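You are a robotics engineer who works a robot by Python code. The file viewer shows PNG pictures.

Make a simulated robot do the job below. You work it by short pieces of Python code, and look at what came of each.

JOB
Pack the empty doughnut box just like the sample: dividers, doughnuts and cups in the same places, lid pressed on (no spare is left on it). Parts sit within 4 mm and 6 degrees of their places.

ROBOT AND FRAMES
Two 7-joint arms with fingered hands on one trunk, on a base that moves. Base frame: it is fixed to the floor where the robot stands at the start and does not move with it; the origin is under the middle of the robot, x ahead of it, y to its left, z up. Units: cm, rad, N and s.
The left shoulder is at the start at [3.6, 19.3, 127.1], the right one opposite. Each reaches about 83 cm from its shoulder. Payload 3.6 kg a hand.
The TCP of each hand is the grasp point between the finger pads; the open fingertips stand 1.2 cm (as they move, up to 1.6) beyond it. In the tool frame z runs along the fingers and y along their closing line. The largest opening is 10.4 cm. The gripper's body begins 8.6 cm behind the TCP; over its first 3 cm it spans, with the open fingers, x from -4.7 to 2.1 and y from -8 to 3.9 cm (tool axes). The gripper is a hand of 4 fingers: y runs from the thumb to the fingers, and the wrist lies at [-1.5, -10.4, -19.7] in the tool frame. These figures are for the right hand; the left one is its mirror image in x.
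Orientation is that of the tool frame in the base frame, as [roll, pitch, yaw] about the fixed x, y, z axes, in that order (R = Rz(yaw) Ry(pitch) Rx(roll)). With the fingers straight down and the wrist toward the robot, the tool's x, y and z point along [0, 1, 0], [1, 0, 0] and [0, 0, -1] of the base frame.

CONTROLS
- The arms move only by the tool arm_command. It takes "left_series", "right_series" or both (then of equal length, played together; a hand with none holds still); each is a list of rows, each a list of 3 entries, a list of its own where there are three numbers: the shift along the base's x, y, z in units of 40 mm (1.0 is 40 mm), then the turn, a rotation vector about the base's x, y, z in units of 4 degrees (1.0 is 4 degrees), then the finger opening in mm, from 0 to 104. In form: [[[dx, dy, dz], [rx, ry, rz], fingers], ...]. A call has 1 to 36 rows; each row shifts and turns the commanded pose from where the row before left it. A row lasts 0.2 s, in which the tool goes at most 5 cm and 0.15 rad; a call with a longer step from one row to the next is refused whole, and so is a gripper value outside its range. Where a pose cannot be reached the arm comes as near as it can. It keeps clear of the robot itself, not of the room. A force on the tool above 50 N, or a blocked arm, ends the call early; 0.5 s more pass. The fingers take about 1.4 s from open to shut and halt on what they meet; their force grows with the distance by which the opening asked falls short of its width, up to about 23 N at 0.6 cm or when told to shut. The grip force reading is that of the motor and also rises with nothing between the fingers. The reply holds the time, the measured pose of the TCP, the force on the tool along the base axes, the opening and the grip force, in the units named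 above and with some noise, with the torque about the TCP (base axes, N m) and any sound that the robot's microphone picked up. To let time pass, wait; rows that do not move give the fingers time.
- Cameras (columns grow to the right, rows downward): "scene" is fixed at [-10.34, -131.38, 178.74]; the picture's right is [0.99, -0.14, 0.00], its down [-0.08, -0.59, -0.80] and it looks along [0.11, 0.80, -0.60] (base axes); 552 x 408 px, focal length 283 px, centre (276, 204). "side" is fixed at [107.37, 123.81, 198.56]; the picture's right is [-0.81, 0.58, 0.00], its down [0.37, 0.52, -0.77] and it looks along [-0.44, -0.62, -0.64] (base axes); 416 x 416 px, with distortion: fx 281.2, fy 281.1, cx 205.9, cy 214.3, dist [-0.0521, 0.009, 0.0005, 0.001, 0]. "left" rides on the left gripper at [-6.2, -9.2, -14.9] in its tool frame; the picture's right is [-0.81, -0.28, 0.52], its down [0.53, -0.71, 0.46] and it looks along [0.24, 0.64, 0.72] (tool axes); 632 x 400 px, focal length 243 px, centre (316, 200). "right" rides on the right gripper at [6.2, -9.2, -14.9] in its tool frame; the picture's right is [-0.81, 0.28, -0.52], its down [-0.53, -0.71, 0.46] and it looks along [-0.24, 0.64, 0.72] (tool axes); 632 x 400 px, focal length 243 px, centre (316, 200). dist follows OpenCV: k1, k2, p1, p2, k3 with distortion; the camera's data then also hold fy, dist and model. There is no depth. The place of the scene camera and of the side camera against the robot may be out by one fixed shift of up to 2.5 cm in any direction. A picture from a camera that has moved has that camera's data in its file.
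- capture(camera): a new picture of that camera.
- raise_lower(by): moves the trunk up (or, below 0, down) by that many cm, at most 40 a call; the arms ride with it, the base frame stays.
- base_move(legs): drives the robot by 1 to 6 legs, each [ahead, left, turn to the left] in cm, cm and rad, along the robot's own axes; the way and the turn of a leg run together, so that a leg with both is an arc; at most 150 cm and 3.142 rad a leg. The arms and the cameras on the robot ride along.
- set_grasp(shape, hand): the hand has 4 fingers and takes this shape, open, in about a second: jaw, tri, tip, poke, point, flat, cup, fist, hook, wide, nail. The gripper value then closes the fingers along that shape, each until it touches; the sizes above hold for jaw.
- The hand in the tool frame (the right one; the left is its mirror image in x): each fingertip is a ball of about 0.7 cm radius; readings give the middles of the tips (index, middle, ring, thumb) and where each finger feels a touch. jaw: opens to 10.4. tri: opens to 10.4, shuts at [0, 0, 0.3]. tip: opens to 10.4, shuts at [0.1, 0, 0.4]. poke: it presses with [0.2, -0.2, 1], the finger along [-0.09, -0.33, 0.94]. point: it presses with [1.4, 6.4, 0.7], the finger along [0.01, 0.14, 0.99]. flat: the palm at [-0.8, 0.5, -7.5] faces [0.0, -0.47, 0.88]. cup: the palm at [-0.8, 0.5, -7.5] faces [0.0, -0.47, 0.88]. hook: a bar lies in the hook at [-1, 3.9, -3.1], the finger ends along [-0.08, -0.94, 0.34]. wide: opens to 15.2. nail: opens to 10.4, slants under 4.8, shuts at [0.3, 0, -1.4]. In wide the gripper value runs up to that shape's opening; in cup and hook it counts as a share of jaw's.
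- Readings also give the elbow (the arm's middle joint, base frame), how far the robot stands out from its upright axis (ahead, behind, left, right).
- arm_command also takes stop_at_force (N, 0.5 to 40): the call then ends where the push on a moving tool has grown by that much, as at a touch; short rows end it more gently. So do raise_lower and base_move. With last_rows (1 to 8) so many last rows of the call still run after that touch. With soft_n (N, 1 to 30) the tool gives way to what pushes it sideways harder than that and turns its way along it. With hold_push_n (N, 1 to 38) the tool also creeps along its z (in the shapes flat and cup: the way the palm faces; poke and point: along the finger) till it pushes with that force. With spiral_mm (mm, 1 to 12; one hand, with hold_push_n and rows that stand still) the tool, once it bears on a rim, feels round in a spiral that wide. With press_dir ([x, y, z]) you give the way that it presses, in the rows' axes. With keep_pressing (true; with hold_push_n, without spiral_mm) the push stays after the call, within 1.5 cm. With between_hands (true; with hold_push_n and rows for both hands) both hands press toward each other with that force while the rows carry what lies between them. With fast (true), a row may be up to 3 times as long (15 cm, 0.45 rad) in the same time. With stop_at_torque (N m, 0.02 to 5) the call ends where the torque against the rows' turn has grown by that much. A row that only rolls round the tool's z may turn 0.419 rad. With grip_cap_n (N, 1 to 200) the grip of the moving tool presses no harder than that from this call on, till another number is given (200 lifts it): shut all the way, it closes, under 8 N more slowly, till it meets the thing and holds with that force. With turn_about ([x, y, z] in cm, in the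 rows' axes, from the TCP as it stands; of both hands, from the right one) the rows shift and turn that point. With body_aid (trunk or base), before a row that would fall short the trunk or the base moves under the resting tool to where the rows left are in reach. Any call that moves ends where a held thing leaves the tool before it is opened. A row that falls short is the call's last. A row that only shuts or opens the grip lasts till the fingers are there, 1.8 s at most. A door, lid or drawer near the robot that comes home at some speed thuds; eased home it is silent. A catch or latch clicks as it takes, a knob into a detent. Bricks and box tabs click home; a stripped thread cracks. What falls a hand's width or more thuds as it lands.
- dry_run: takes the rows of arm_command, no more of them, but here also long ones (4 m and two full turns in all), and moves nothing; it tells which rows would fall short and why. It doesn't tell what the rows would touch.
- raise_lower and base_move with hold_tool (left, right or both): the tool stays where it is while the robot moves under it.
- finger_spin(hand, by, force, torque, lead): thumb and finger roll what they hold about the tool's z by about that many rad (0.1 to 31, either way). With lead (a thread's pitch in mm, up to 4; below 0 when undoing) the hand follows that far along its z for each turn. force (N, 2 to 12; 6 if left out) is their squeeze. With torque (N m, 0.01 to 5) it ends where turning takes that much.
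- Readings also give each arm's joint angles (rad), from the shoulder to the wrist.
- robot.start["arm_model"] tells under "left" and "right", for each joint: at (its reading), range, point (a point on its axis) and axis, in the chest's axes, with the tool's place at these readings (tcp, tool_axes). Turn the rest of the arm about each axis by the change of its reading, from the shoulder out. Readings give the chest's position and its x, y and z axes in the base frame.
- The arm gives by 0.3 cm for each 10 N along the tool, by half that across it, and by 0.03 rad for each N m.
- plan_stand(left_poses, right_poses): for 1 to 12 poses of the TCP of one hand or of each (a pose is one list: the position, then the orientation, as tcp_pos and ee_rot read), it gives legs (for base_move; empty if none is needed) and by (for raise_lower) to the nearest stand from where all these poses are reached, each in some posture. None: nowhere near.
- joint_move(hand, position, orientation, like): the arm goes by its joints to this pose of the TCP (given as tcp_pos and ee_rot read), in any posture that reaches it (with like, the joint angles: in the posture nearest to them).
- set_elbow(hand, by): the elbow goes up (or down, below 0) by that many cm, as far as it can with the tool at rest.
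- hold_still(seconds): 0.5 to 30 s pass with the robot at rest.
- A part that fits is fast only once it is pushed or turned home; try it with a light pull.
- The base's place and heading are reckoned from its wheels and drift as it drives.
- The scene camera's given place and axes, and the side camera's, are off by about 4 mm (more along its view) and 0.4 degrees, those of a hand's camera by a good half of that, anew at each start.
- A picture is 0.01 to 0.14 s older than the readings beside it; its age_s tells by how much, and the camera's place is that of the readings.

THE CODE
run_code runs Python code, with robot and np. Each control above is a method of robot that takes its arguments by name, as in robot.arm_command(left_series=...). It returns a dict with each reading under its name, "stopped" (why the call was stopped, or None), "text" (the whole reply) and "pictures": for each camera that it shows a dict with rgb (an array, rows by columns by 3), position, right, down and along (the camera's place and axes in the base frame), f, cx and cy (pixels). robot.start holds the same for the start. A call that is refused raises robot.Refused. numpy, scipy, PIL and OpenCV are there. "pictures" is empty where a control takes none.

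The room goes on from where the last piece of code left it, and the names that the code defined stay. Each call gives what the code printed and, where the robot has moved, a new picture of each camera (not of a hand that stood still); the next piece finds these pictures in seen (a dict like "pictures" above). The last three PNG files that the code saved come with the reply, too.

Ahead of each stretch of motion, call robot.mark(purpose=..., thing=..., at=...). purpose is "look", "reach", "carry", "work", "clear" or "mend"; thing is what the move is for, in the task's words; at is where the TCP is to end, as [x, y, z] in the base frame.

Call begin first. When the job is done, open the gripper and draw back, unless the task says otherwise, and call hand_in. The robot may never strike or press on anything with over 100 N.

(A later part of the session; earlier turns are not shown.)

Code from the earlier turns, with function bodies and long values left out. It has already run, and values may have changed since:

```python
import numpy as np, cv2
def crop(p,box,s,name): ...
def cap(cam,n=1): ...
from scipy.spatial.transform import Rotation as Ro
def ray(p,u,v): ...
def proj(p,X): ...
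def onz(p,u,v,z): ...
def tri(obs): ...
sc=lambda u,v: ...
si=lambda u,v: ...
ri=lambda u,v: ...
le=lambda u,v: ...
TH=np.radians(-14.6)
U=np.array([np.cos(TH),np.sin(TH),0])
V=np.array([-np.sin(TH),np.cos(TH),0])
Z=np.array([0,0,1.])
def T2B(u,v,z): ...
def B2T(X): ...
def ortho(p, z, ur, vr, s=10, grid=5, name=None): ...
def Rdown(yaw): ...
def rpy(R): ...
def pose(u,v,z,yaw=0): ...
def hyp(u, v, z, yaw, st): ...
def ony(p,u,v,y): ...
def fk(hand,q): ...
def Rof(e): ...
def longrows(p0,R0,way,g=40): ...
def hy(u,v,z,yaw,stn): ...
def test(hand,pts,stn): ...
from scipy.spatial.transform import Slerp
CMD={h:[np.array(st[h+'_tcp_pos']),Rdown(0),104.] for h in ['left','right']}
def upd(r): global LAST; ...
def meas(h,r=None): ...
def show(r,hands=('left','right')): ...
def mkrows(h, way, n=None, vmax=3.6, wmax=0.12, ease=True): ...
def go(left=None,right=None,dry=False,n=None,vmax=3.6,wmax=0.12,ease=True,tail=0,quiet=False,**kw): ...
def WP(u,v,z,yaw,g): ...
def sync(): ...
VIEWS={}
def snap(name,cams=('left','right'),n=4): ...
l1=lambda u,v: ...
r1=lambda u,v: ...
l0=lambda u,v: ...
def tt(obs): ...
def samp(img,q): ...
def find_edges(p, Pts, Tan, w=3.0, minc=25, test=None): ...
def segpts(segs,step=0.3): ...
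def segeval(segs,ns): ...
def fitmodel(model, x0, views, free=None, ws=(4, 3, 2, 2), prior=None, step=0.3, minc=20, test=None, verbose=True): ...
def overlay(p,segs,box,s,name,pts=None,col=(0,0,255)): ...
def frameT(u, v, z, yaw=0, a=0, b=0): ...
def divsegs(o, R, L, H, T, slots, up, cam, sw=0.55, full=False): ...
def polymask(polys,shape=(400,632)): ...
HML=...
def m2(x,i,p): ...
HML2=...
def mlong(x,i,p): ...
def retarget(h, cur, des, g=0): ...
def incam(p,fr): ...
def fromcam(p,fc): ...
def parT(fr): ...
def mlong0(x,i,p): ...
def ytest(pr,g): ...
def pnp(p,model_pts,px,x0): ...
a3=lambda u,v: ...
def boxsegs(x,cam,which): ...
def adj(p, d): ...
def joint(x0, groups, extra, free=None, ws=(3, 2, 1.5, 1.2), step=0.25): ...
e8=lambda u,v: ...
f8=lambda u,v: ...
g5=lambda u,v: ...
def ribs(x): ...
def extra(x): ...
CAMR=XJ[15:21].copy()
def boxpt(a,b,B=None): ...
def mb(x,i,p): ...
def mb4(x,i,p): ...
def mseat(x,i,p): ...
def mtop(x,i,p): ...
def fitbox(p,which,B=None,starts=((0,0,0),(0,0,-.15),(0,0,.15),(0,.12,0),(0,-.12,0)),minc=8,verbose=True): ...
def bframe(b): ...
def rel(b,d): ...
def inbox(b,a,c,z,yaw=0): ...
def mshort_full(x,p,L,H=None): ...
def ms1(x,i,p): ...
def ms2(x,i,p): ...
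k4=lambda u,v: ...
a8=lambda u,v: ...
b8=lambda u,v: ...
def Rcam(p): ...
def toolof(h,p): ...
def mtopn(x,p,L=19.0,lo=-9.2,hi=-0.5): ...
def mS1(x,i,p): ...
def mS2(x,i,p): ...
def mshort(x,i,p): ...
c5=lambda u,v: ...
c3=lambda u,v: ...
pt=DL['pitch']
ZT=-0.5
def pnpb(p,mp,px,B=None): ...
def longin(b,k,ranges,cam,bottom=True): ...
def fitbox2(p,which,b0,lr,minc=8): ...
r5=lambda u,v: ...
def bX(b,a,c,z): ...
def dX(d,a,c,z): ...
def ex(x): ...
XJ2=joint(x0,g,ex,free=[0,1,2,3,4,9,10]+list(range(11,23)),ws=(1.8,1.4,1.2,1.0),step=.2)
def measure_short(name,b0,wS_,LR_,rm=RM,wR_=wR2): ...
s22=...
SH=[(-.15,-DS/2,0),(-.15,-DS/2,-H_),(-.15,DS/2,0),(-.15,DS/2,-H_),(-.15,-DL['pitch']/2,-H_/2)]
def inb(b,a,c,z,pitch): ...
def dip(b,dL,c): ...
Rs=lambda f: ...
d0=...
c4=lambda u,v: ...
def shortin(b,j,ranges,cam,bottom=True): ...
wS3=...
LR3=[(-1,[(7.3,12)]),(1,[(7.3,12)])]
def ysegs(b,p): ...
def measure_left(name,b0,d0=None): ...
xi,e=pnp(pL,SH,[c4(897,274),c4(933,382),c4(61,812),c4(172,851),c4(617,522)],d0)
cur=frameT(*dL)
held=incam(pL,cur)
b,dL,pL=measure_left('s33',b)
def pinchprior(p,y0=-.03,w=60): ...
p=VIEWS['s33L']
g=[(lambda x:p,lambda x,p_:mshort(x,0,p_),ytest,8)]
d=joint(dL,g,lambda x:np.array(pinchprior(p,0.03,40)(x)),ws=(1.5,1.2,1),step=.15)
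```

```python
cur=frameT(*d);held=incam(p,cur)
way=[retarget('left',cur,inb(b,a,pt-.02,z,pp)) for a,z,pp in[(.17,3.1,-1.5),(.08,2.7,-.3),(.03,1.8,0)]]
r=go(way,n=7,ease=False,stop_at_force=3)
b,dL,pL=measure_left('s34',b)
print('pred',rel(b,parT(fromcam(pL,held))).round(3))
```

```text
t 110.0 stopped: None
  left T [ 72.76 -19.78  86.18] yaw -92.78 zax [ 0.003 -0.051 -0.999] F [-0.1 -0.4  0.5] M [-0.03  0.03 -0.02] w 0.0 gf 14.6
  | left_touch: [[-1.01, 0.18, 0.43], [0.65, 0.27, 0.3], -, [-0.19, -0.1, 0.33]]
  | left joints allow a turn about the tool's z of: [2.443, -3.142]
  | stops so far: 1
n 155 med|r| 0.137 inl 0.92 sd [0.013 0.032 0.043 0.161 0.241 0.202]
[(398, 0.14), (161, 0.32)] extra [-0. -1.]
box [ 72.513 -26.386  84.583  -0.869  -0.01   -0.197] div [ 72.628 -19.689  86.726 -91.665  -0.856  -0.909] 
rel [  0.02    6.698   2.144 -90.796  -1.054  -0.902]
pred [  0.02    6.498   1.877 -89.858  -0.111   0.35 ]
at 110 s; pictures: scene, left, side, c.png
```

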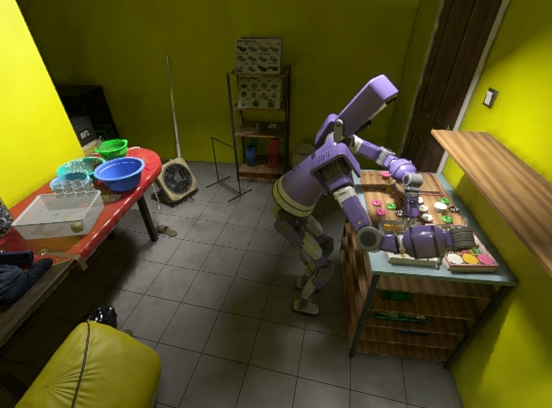

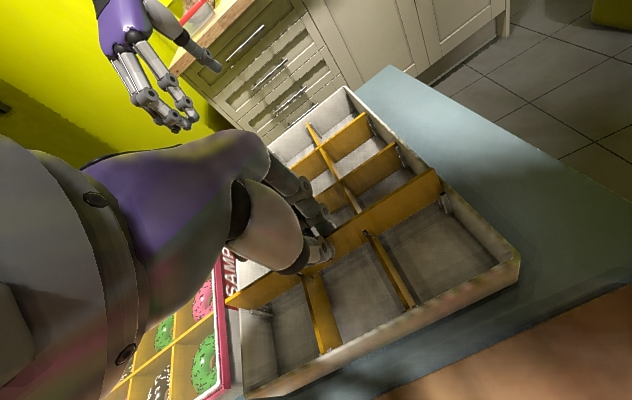

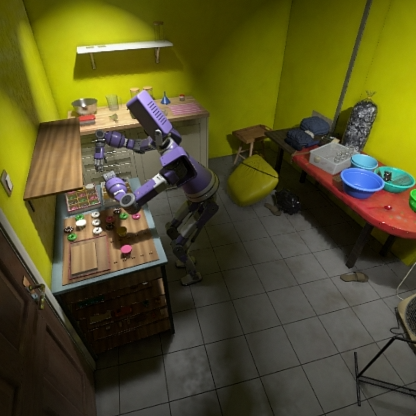

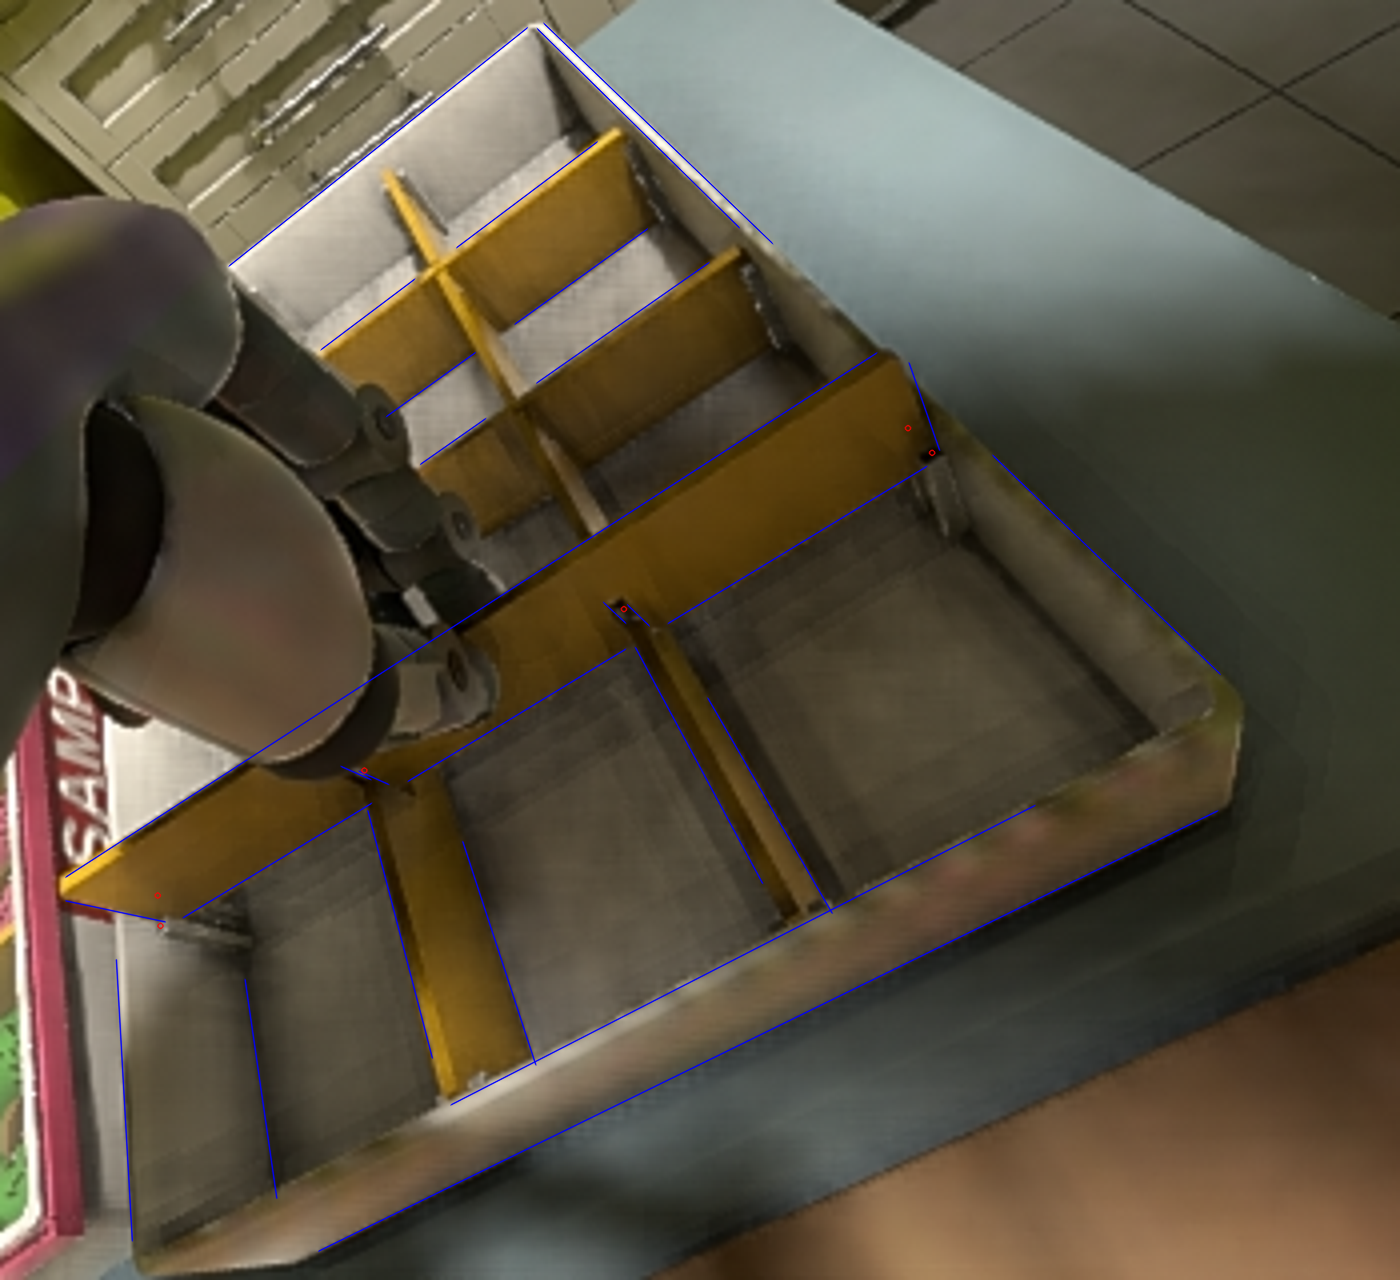

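```python
c=CMD['left']
r=go([(c[0]-2.8*Z,c[1],0)],n=8,ease=False,stop_at_force=4)
s35=snap('s35',('left',));pL=s35['left']
print(rel(b,parT(fromcam(pL,held))).round(2))
crop(pL,(200,40,560,400),4,'c.png')
```

```text
t 112.4 stopped: stopped in row 8 (left hand): the force on the tool changed by as much as was asked; the commanded pose now lies on the row's line, as far along as the tool got
  left T [ 72.82 -19.97  83.66] yaw -92.83 zax [ 0.    -0.054 -0.999] F [-0.6 -0.4  0.5] M [-0.01  0.01 -0.03] w 0.0 gf 15.1
  | left_touch: [[-1.0, 0.23, 0.39], [0.68, 0.15, 0.33], -, [-0.07, -0.15, 0.25]]
  | left joints allow a turn about the tool's z of: [2.094, -1.92]
  | stops so far: 1
  | stopped in row 8 (left hand): the force on the tool changed by as much as was asked; the commanded pose now lies on the row's line, as far along as the tool got
[  0.04   6.45  -0.42 -89.79  -0.15   0.38]
at 112 s; pictures: scene, left, side, c.png
```

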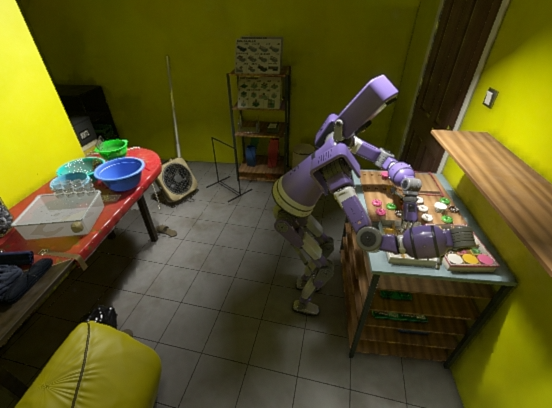

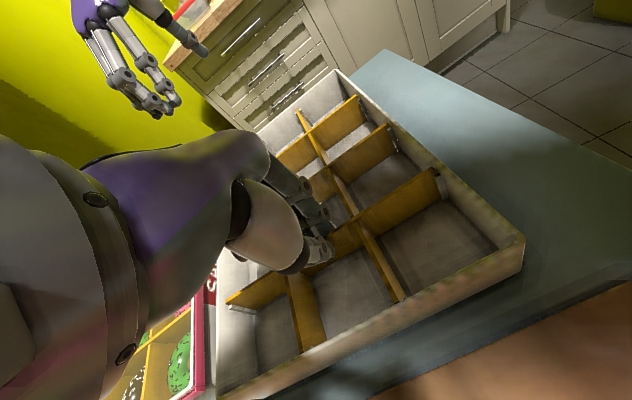

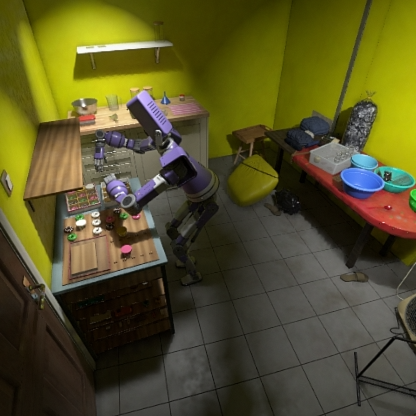

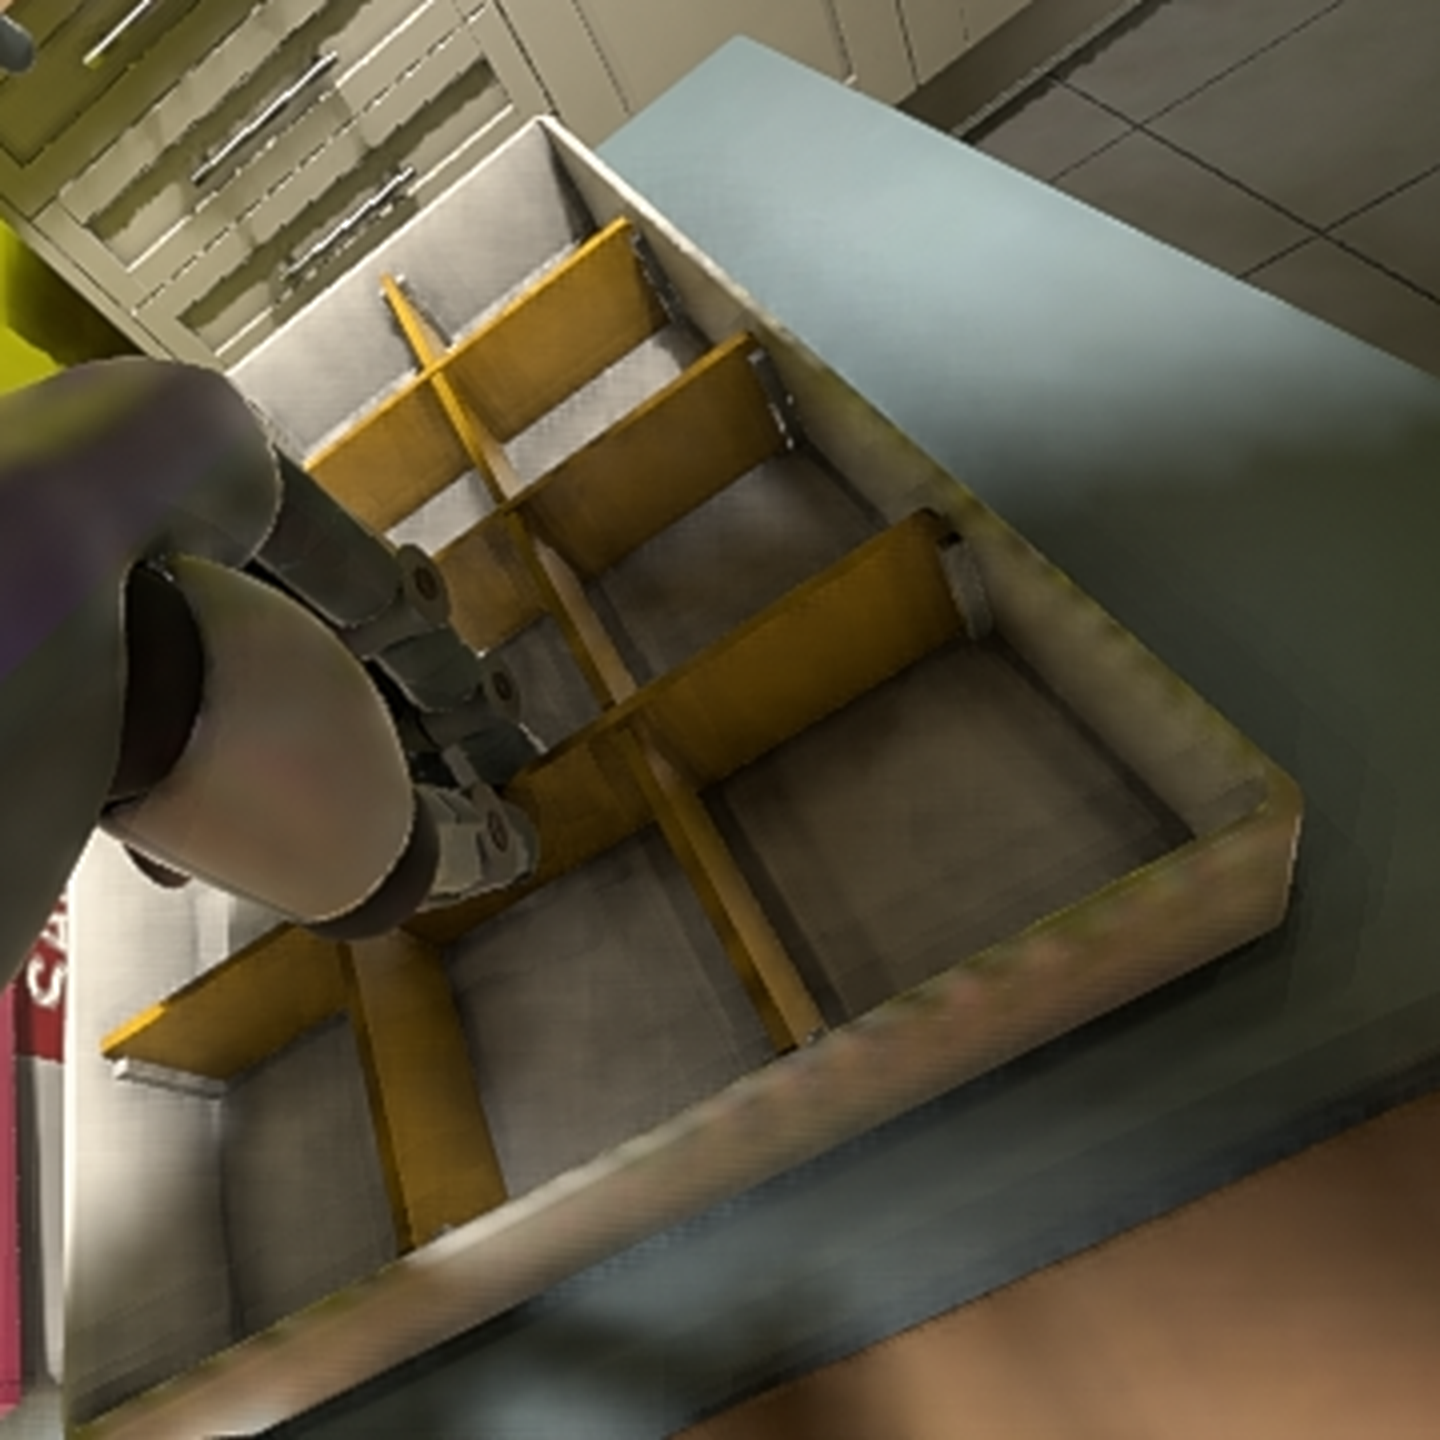

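```python
def torus_segs(c,Rr,r,rz,cam,angs,inner=False):
    c=np.array(c,float);out=[]
    def pt_(a):
        e=np.cos(a)*U+np.sin(a)*V;q=c+Rr*e;d=q-cam
        de,dz=d@e,d@Z
        # ellipse section: normal n perpendicular to the ray
        n=np.array([dz,-de]);n/=np.linalg.norm(n)
        if (n[0]<0)!=inner: n=-n
        k=np.sqrt((r*n[0])**2+(rz*n[1])**2)
        return q+e*r*r*n[0]/k+Z*rz*rz*n[1]/k
    for a in angs: out.append((pt_(a-.04),pt_(a+.04)))
    return out
ANG=np.linspace(0,2*np.pi,40,endpoint=False)
def wtest(pr,g):
    return np.linalg.norm(g,axis=2)
def mtor(x,i,p): return torus_segs(T2B(*x[:3]),x[3],x[4],x[5],p['position'],ANG)+torus_segs(T2B(*x[:3]),x[3],x[4],x[5],p['position'],ANG[::2],True)*0
def inview(p,X,m=25):
    q=proj(p,X);return m<q[0]<632-m and m<q[1]<400-m and (X-p['position'])@p['along']>0 and not HML[int(q[1]),int(q[0])]
Ls=[k for k in VIEWS if k.endswith('L') and k!='s0L']
for nm,(u,v) in dict(w3=(89.5,8.5),g3=(104,9),c2=(81.3,7.5),g1=(72.3,.5)).items():
    ks=[k for k in ['s1L','s2L','s8L','s14L','s15L','s22L','s29L','s10L','s11L'] if inview(VIEWS[k],T2B(u,v,82.2))]
    print(nm,ks,[proj(VIEWS[k],T2B(u,v,82.2)).round() for k in ks])
crop(VIEWS['s29L'],(500,150,632,270),10,'a.png')
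crop(VIEWS['s4L'],(255,45,455,210),7,'b.png')
crop(VIEWS['s33L'],(100,250,245,400),8,'c.png')
```

```text
w3 ['s1L', 's8L', 's14L', 's15L', 's22L', 's29L'] [array([442.,  65.]), array([430.,  51.]), array([499., 116.]), array([504.,  81.]), array([507.,  85.]), array([595., 203.])]
g3 ['s1L', 's8L', 's14L', 's15L', 's22L', 's29L'] [array([398.,  39.]), array([378.,  37.]), array([408.,  65.]), array([402.,  36.]), array([414.,  45.]), array([453., 116.])]
c2 ['s1L', 's2L', 's8L'] [array([484.,  82.]), array([468.,  28.]), array([483.,  60.])]
g1 ['s10L', 's11L'] [array([170., 352.]), array([174., 336.])]
at 112 s; pictures: a.png, b.png, c.png
```

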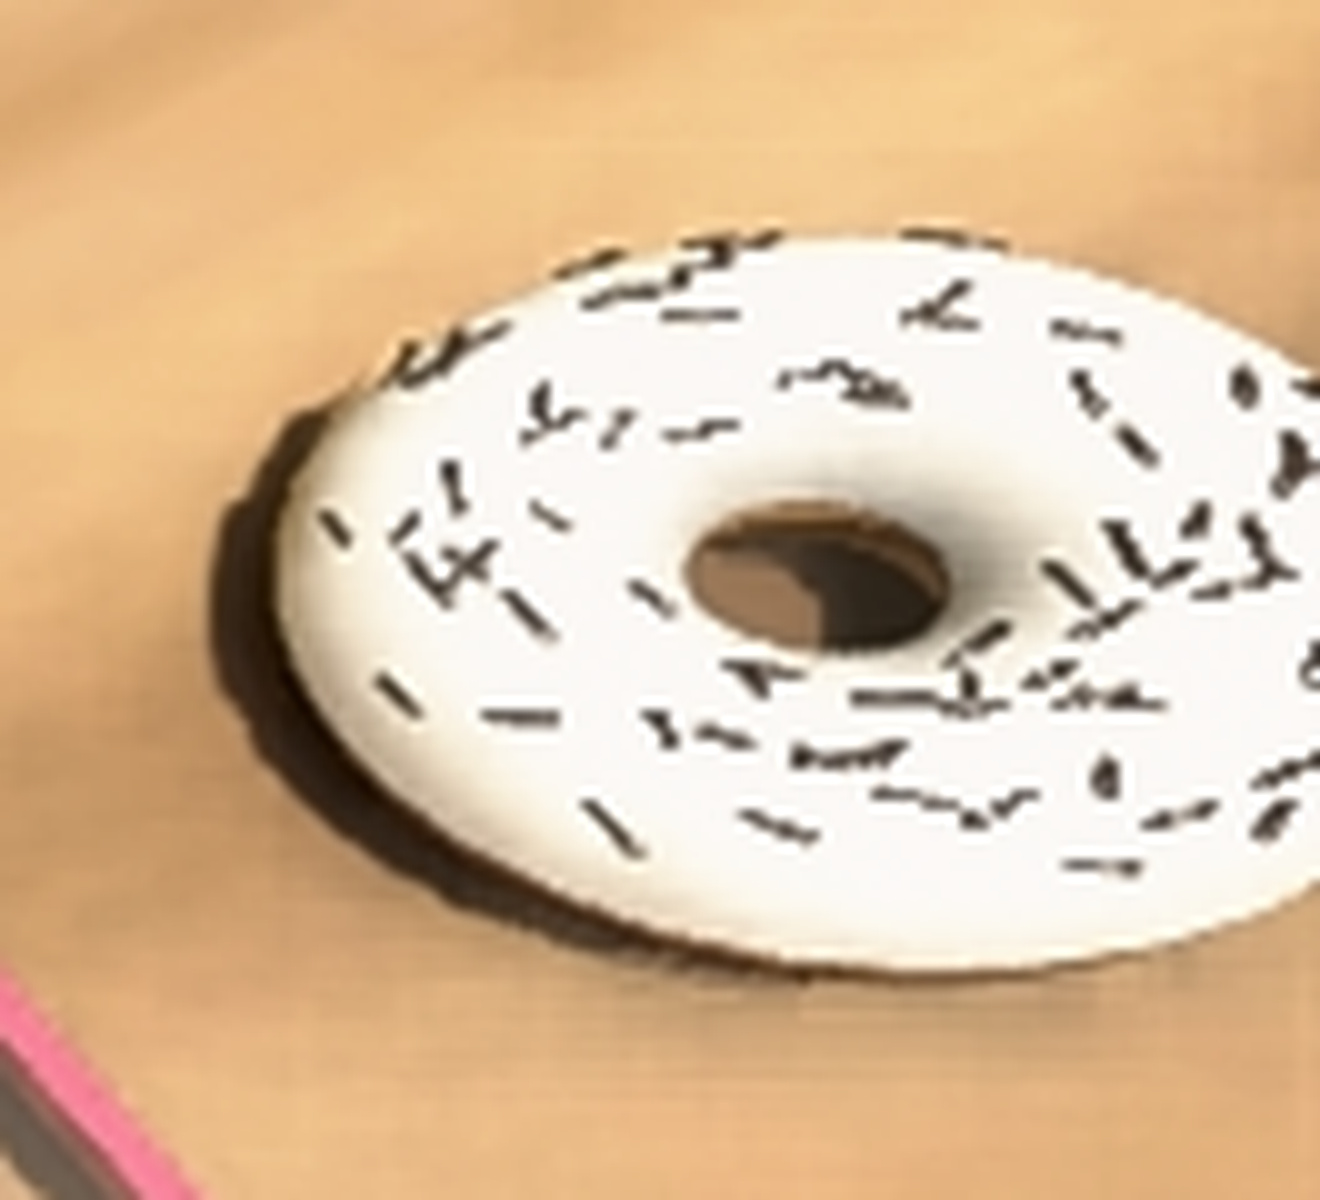

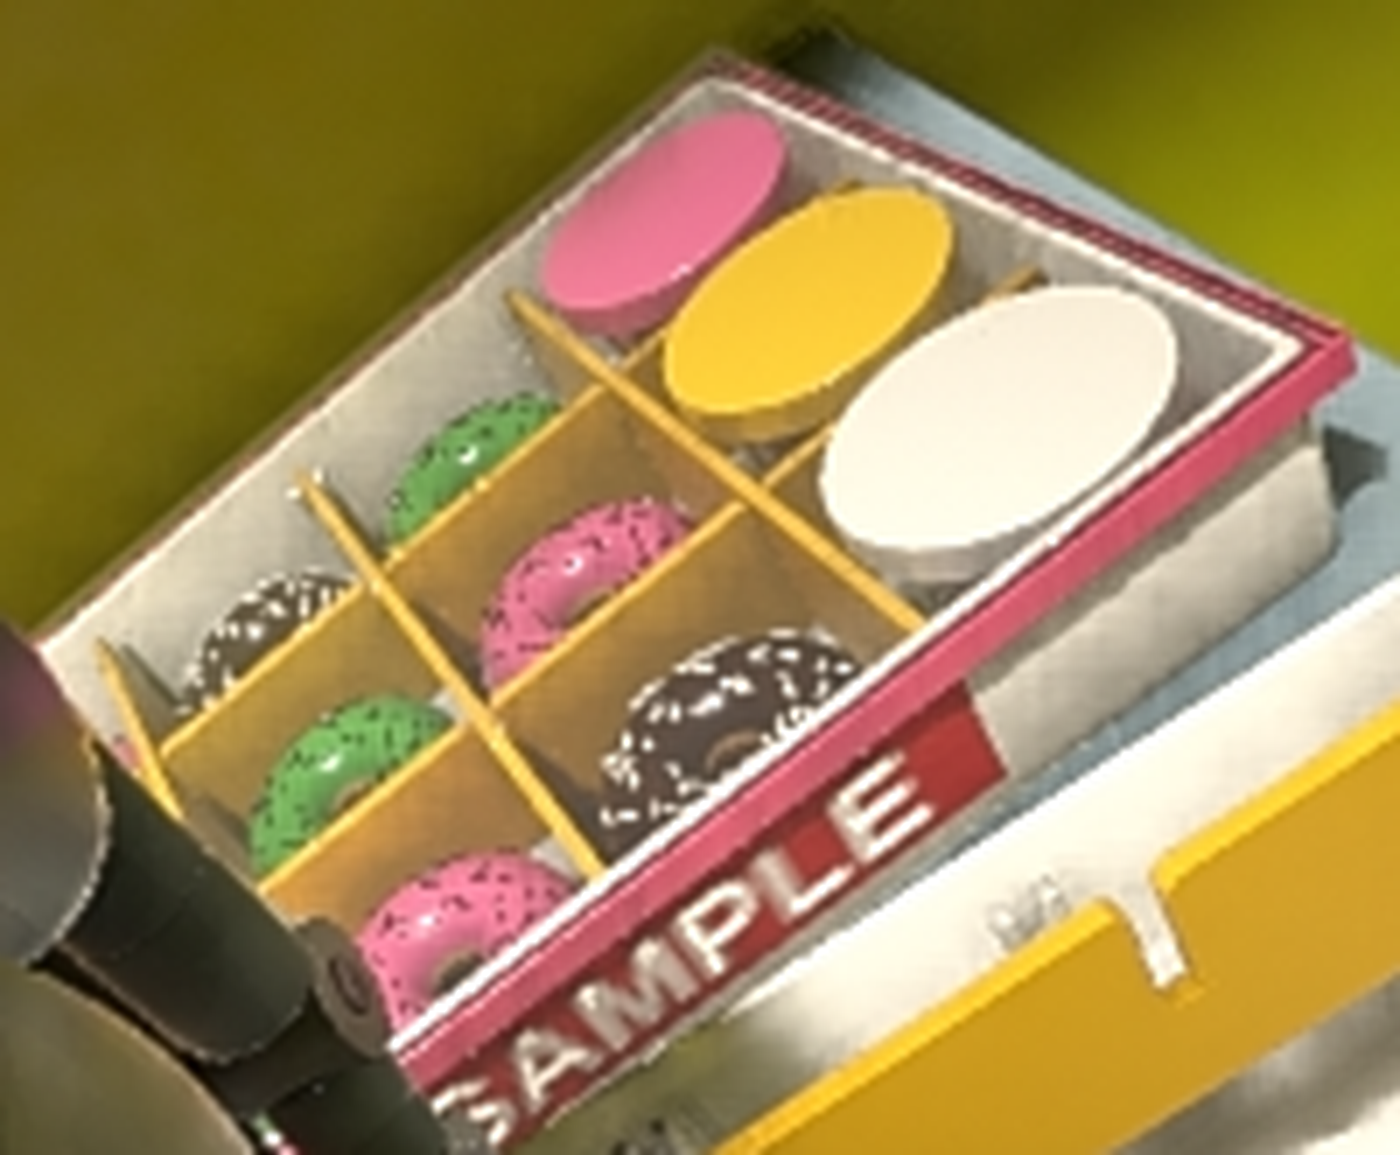

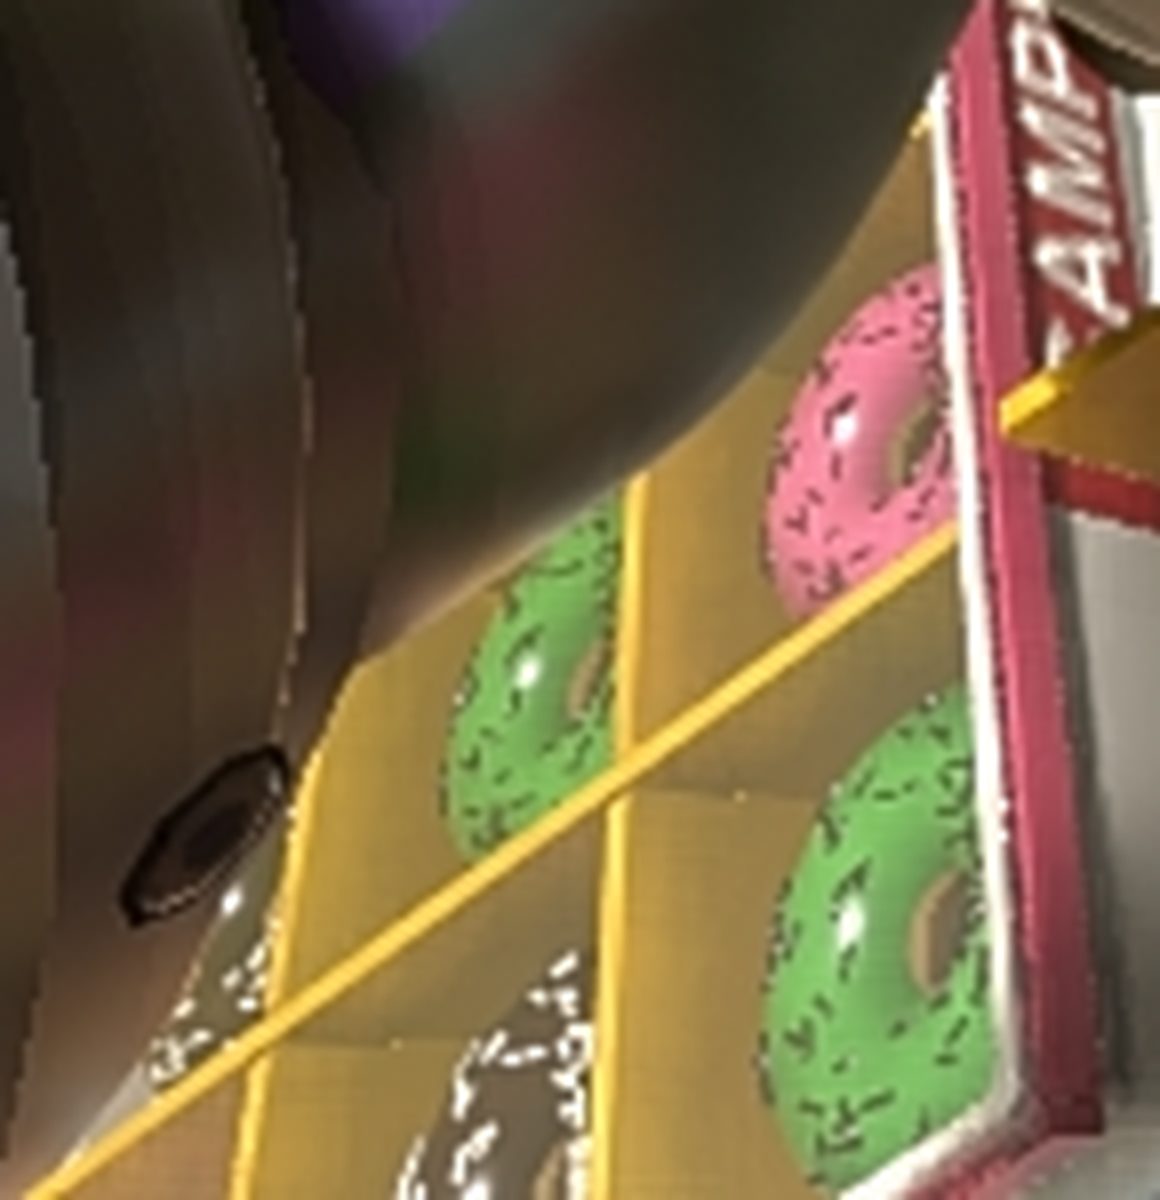

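```python
def colmask(p,kind):
    im=p['rgb'].astype(float);R_,G_,B_=im[...,0],im[...,1],im[...,2]
    if kind=='g': return (G_>R_*1.15)&(G_>B_*1.3)&(G_>50)
    if kind=='p': return (R_>G_*1.35)&(B_>G_*1.02)&(R_>70)
    if kind=='c': return (R_<125)&(G_<R_*.68)&(B_>G_*.72)
    if kind=='w': return (B_>R_*.88)&(B_>150)
def findd(p,kind,u,v,z=82.4,rad=3.8):
    # coarse: centroid of the filled colour blob on the plane z
    s=10;q=dict(p);m=colmask(p,kind)
    if kind=='c': m=m|colmask(p,'w')
    q['rgb']=np.repeat((m*255).astype(np.uint8)[...,None],3,2)
    im=ortho(q,z,(u-5,u+5),(v-5,v+5),s,grid=0)[...,0]>128
    yy,xx=np.mgrid[:im.shape[0],:im.shape[1]]
    k=np.zeros((61,61),np.float32);rr=np.hypot(*np.mgrid[-30:31,-30:31])/s;k[(rr>1)&(rr<2.6)]=1
    sc_=cv2.filter2D(im.astype(np.float32),-1,k,borderType=cv2.BORDER_CONSTANT);sc_[np.hypot(yy-50,xx-50)>22]=0
    good=sc_>sc_.max()*.97;j,i=yy[good].mean(),xx[good].mean()
    return u+5-(j+.5)/s,v+5-(i+.5)/s
for nm,kind,(u,v),ks in [('w3','w',(89.5,9),['s8L','s14L','s15L','s22L','s29L']),('g3','g',(104,9),['s14L','s15L','s22L','s29L'])]:
    vs=[VIEWS[k] for k in ks];c0=np.mean([findd(p,kind,u,v) for p in vs],0)
    x=fitmodel(mtor,[c0[0],c0[1],82.15,1.75,1.0,.9],vs,ws=(3,2,1.5,1.2),step=.2,minc=15);print(nm,c0.round(2),x.round(3))
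    overlay(vs[-1],mtor(x,0,vs[-1])+torus_segs(T2B(*x[:3]),*x[3:6],vs[-1]['position'],ANG,True),(410,80,632,260),6,nm+'.png')
```

```text
n 366 med|r| 0.367 inl 0.74 sd [0.009 0.008 0.012 0.103 0.108 0.053]
w3 [89.58  9.17] [89.475  9.413 82.451  2.581  0.185  0.294]
n 320 med|r| 0.23 inl 0.84 sd [0.032 0.015 0.023 4.438 4.468 0.664]
g3 [104.16   9.65] [103.991   9.678  82.25   -3.168   5.934   1.837]
at 112 s; pictures: w3.png, g3.png
```

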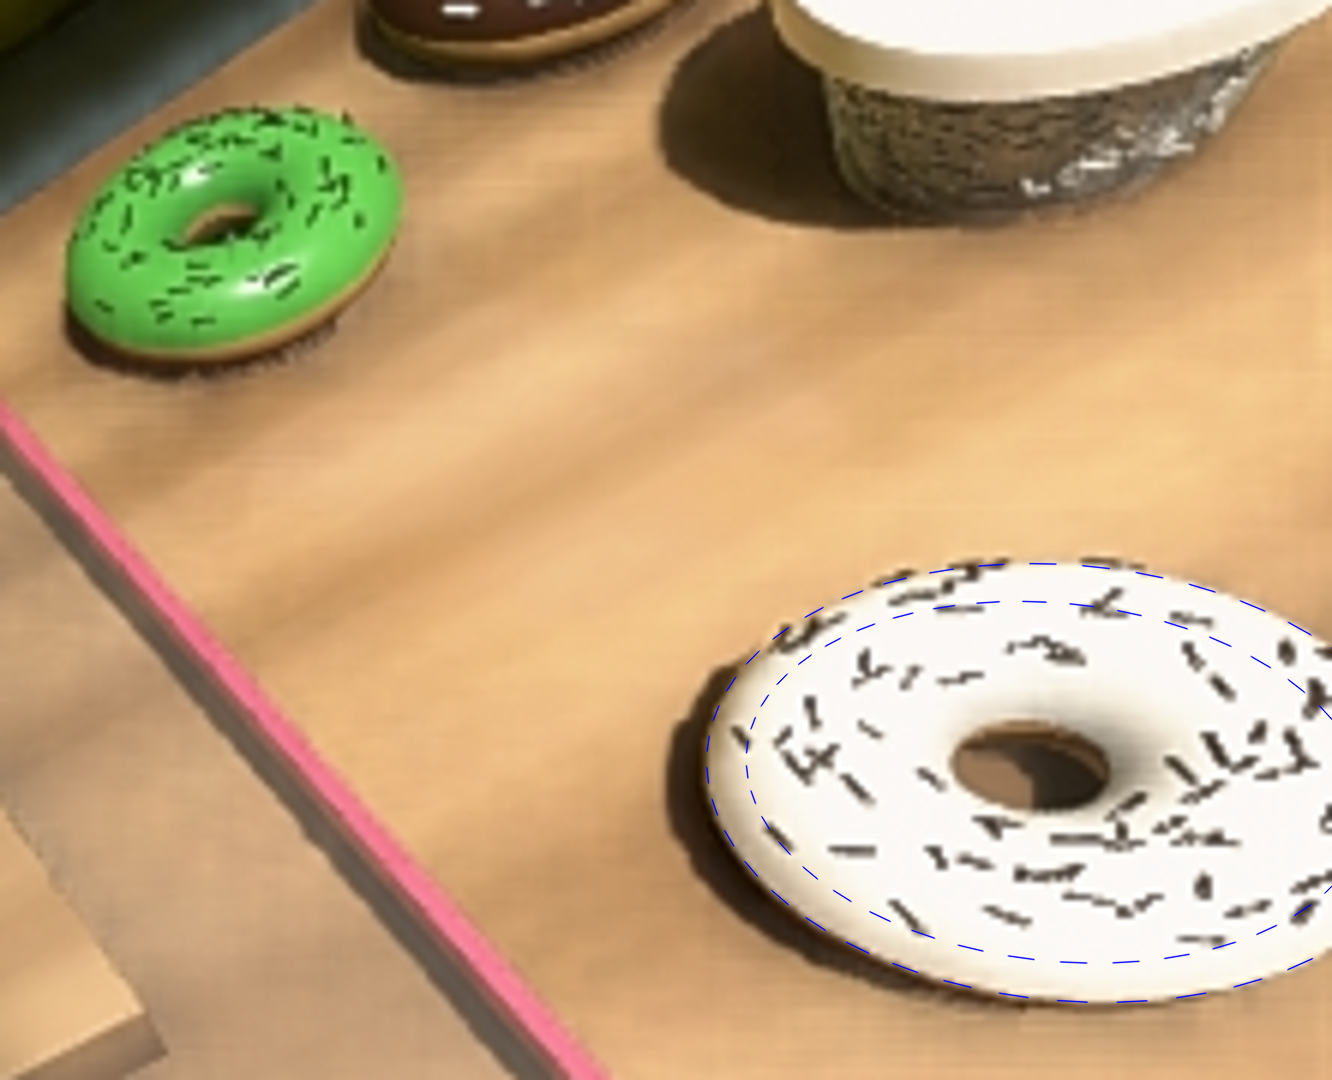

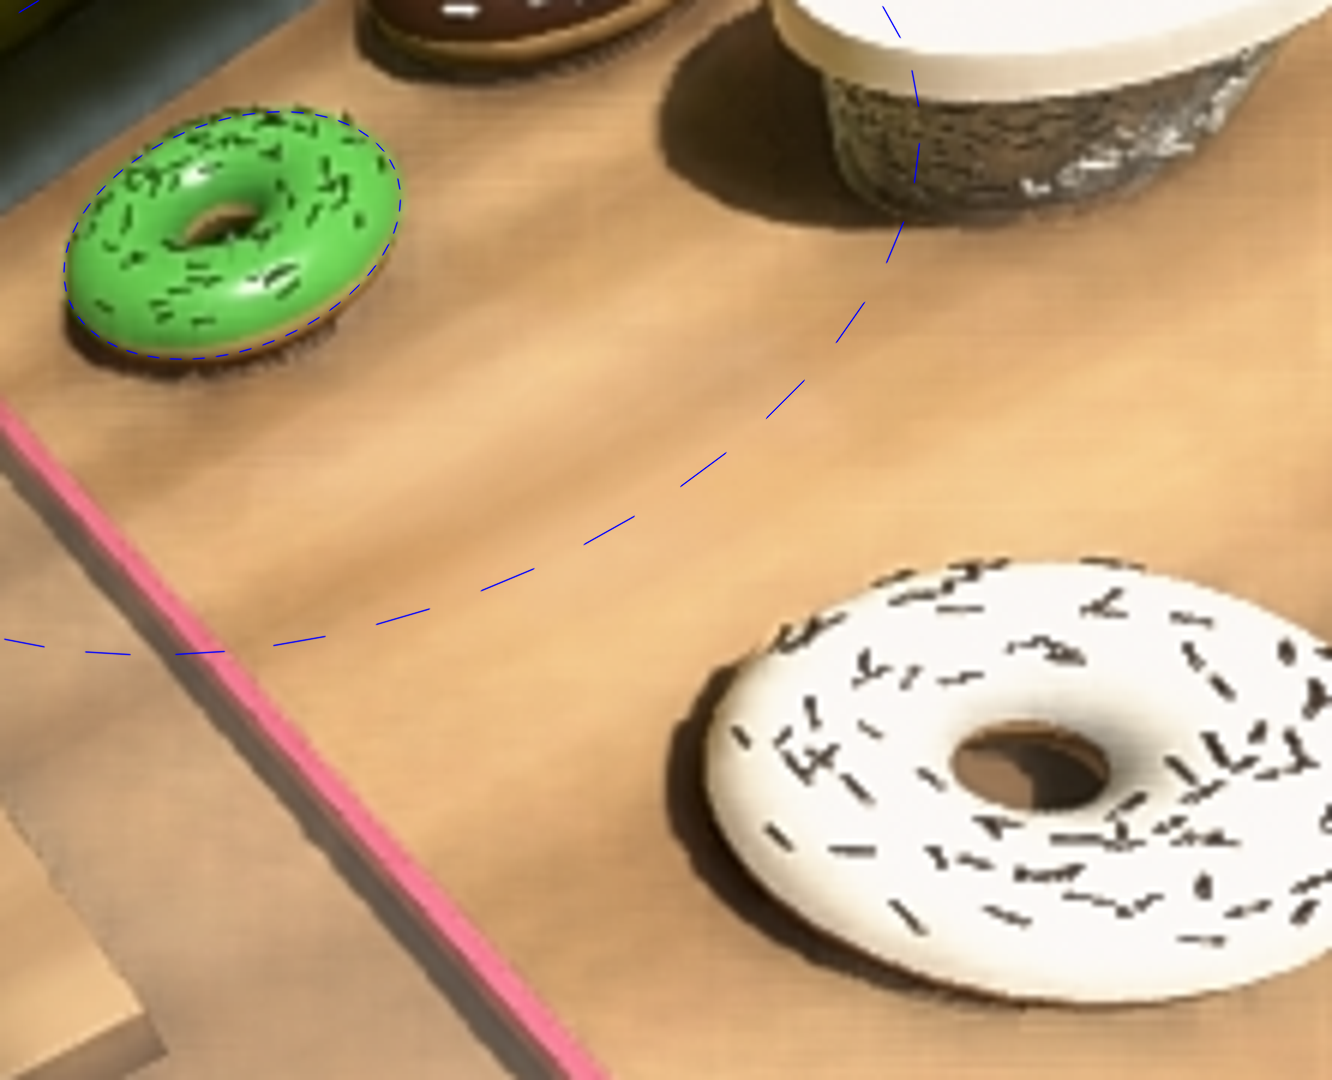

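```python
ECAM=np.array([-0.17,0.06,0])
def corr(p,h='left'):
    q=dict(p);t,R=toolof(h,p);q['position']=p['position']-R@ECAM;return q
DR,Dr,Dz=1.72,1.05,.92
def mtor3(x,i,p): return torus_segs(T2B(*x[:3]),DR,Dr,Dz,p['position'],ANG)
def visible(p,u,v,z=82.2,r=2.6,frac=.9):
    X=np.array([T2B(u+r*np.cos(a),v+r*np.sin(a),z) for a in ANG]);
    if ((X-p['position'])@p['along']).min()<3: return False
    q=proj(p,X);ok=(q[:,0]>1)&(q[:,0]<630)&(q[:,1]>1)&(q[:,1]<398)
    ok[ok]=~HML[q[ok,1].astype(int),q[ok,0].astype(int)]
    return ok.mean()>=frac
DON=dict(p1=('p',65.3,-5),p2=('p',64.7,3),p3=('p',80.5,.5),g1=('g',72.3,.5),g2=('g',98.3,-7.5),g3=('g',104,9.7),c1=('c',75.5,-6),c2=('c',81.3,7.5),c3=('c',106,2),w1=('w',89,-6.5),w2=('w',89,1.5),w3=('w',89.5,9.4))
DP={}
for nm,(kind,u,v) in DON.items():
    out=[]
    for k in Ls:
        p=corr(VIEWS[k])
        if k in('s9L','s16L','s7L','s28L'): continue
        if visible(p,u,v,frac=.85):
            c0=findd(p,kind,u,v)
            x=fitmodel(mtor3,[c0[0],c0[1],82.2],[p],free=[0,1],ws=(3,2,1.5),step=.2,minc=15,verbose=False);out.append((k,x[:2].round(2)))
    print(nm,[(k,tuple(map(float,a))) for k,a in out])
    if out: DP[nm]=np.median([a for k,a in out],0)
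pr=adj(adj(s22['right'],CAMR),np.zeros(6))
for nm,(kind,u,v) in DON.items():
    c0=findd(pr,kind,u,v,z=82.6);x=fitmodel(mtor3,[c0[0],c0[1],82.2],[pr],free=[0,1],ws=(2,1.5),step=.2,minc=15,verbose=False);print(nm,'R',x[:2].round(2),end='; ')
```

```text
p1 []
p2 []
p3 [('s1L', (81.06, 1.55)), ('s4L', (80.84, 2.16)), ('s5L', (80.97, 2.23))]
g1 [('s10L', (72.46, 2.2)), ('s11L', (72.3, 2.02)), ('s12L', (72.15, 1.58))]
g2 []
g3 [('s1L', (104.25, 9.76)), ('s8L', (104.13, 9.9)), ('s14L', (104.08, 9.73)), ('s15L', (104.07, 10.04)), ('s22L', (104.09, 9.81)), ('s23L', (104.18, 9.77)), ('s29L', (104.0, 9.8))]
c1 [('s4L', (75.58, -4.0)), ('s5L', (75.77, -4.14)), ('s6L', (76.08, -3.68)), ('s10L', (75.94, -4.21)), ('s11L', (75.87, -4.11))]
c2 [('s1L', (82.17, 8.53)), ('s2L', (82.2, 8.64)), ('s8L', (82.36, 8.24))]
c3 [('s1L', (103.27, 1.13)), ('s14L', (103.93, 0.82)), ('s29L', (104.29, 0.82))]
w1 []
w2 [('s1L', (89.65, 1.39)), ('s8L', (90.09, 0.87))]
w3 [('s1L', (89.66, 9.49)), ('s2L', (89.87, 9.5)), ('s8L', (89.81, 9.41)), ('s14L', (89.53, 9.43)), ('s15L', (89.56, 9.67)), ('s22L', (89.54, 9.53)), ('s23L', (89.56, 9.48))]
p1 R [65.95 -3.95]; p2 R [65.49  1.1 ]; p3 R [80.83  1.89]; g1 R [72.32  1.95]; g2 R [99.49 -6.24]; g3 R [105.56  10.99]; c1 R [75.63 -3.92]; c2 R [80.98  7.54]; c3 R [106.7    3.67]; w1 R [89.62 -5.25]; w2 R [89.63  2.7 ]; w3 R [89.76 10.55];
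at 112 s; pictures: none, as the robot has not moved
```

```python
Rplace=CMD['left'][1];P0=B2T(CMD['left'][0])
R45=Rdown(TH+np.radians(-45.8))
sl=Slerp([0,1],Ro.from_matrix([Rplace,R45]));Rs=lambda f:sl(f).as_matrix()
way=[(T2B(P0[0],P0[1],86.4),Rplace,16),(T2B(73.5,-16,88.8),Rs(.25),16),(T2B(75.8,-4,88),R45,16)]
Rw=[WP(80,-50,93,42,104)]
r=go(way,Rw,dry=True)
if 'every row' in r['text']:
    robot.mark(purpose='clear',thing='third short divider',at=[float(a) for a in way[0][0]])
    upd(robot.arm_command(left_series=[[[0,0,0],[0,0,0],16]]));CMD['left'][2]=16
    robot.mark(purpose='reach',thing='chocolate doughnut',at=[float(a) for a in T2B(75.8,-4,83)])
    r=go(way,Rw,vmax=3.4)
    r=upd(robot.set_grasp(shape='tip',hand='left'));CMD['left'][2]=104;print(r['left_fingertips'],r['left_grip_width'])
    s36=snap('s36')
    crop(s36['left'],(200,60,560,400),4,'a.png');crop(s36['right'],(0,0,400,300),4,'b.png')
```

```text
11 rows: every row is in reach
t 116.3 stopped: None
  left T [75.68 -3.91 87.92] yaw -45.72 zax [-0.005 -0.001 -1.   ] F [-0.6 -0.4  0. ] M [ 0.01  0.01 -0.04] w 1.53 gf 0.0
  right T [ 79.95 -50.03  92.92] yaw 42.23 zax [-0.001  0.003 -1.   ] F [-0.2  0.3  0.7] M [ 0.01 -0.02  0.01] w 10.39 gf 0.1
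  | left joints allow a turn about the tool's z of: [3.665, -2.094]
  | right joints allow a turn about the tool's z of: [3.84, -1.047]
  | stops so far: 1
[[-0.15, 5.74, 0.25], [0.91, -0.43, -4.52], [2.53, -0.69, -5.58], [0.01, -5.77, 0.22]] 9.79
at 121 s; pictures: scene, right, left, side, a.png, b.png
```

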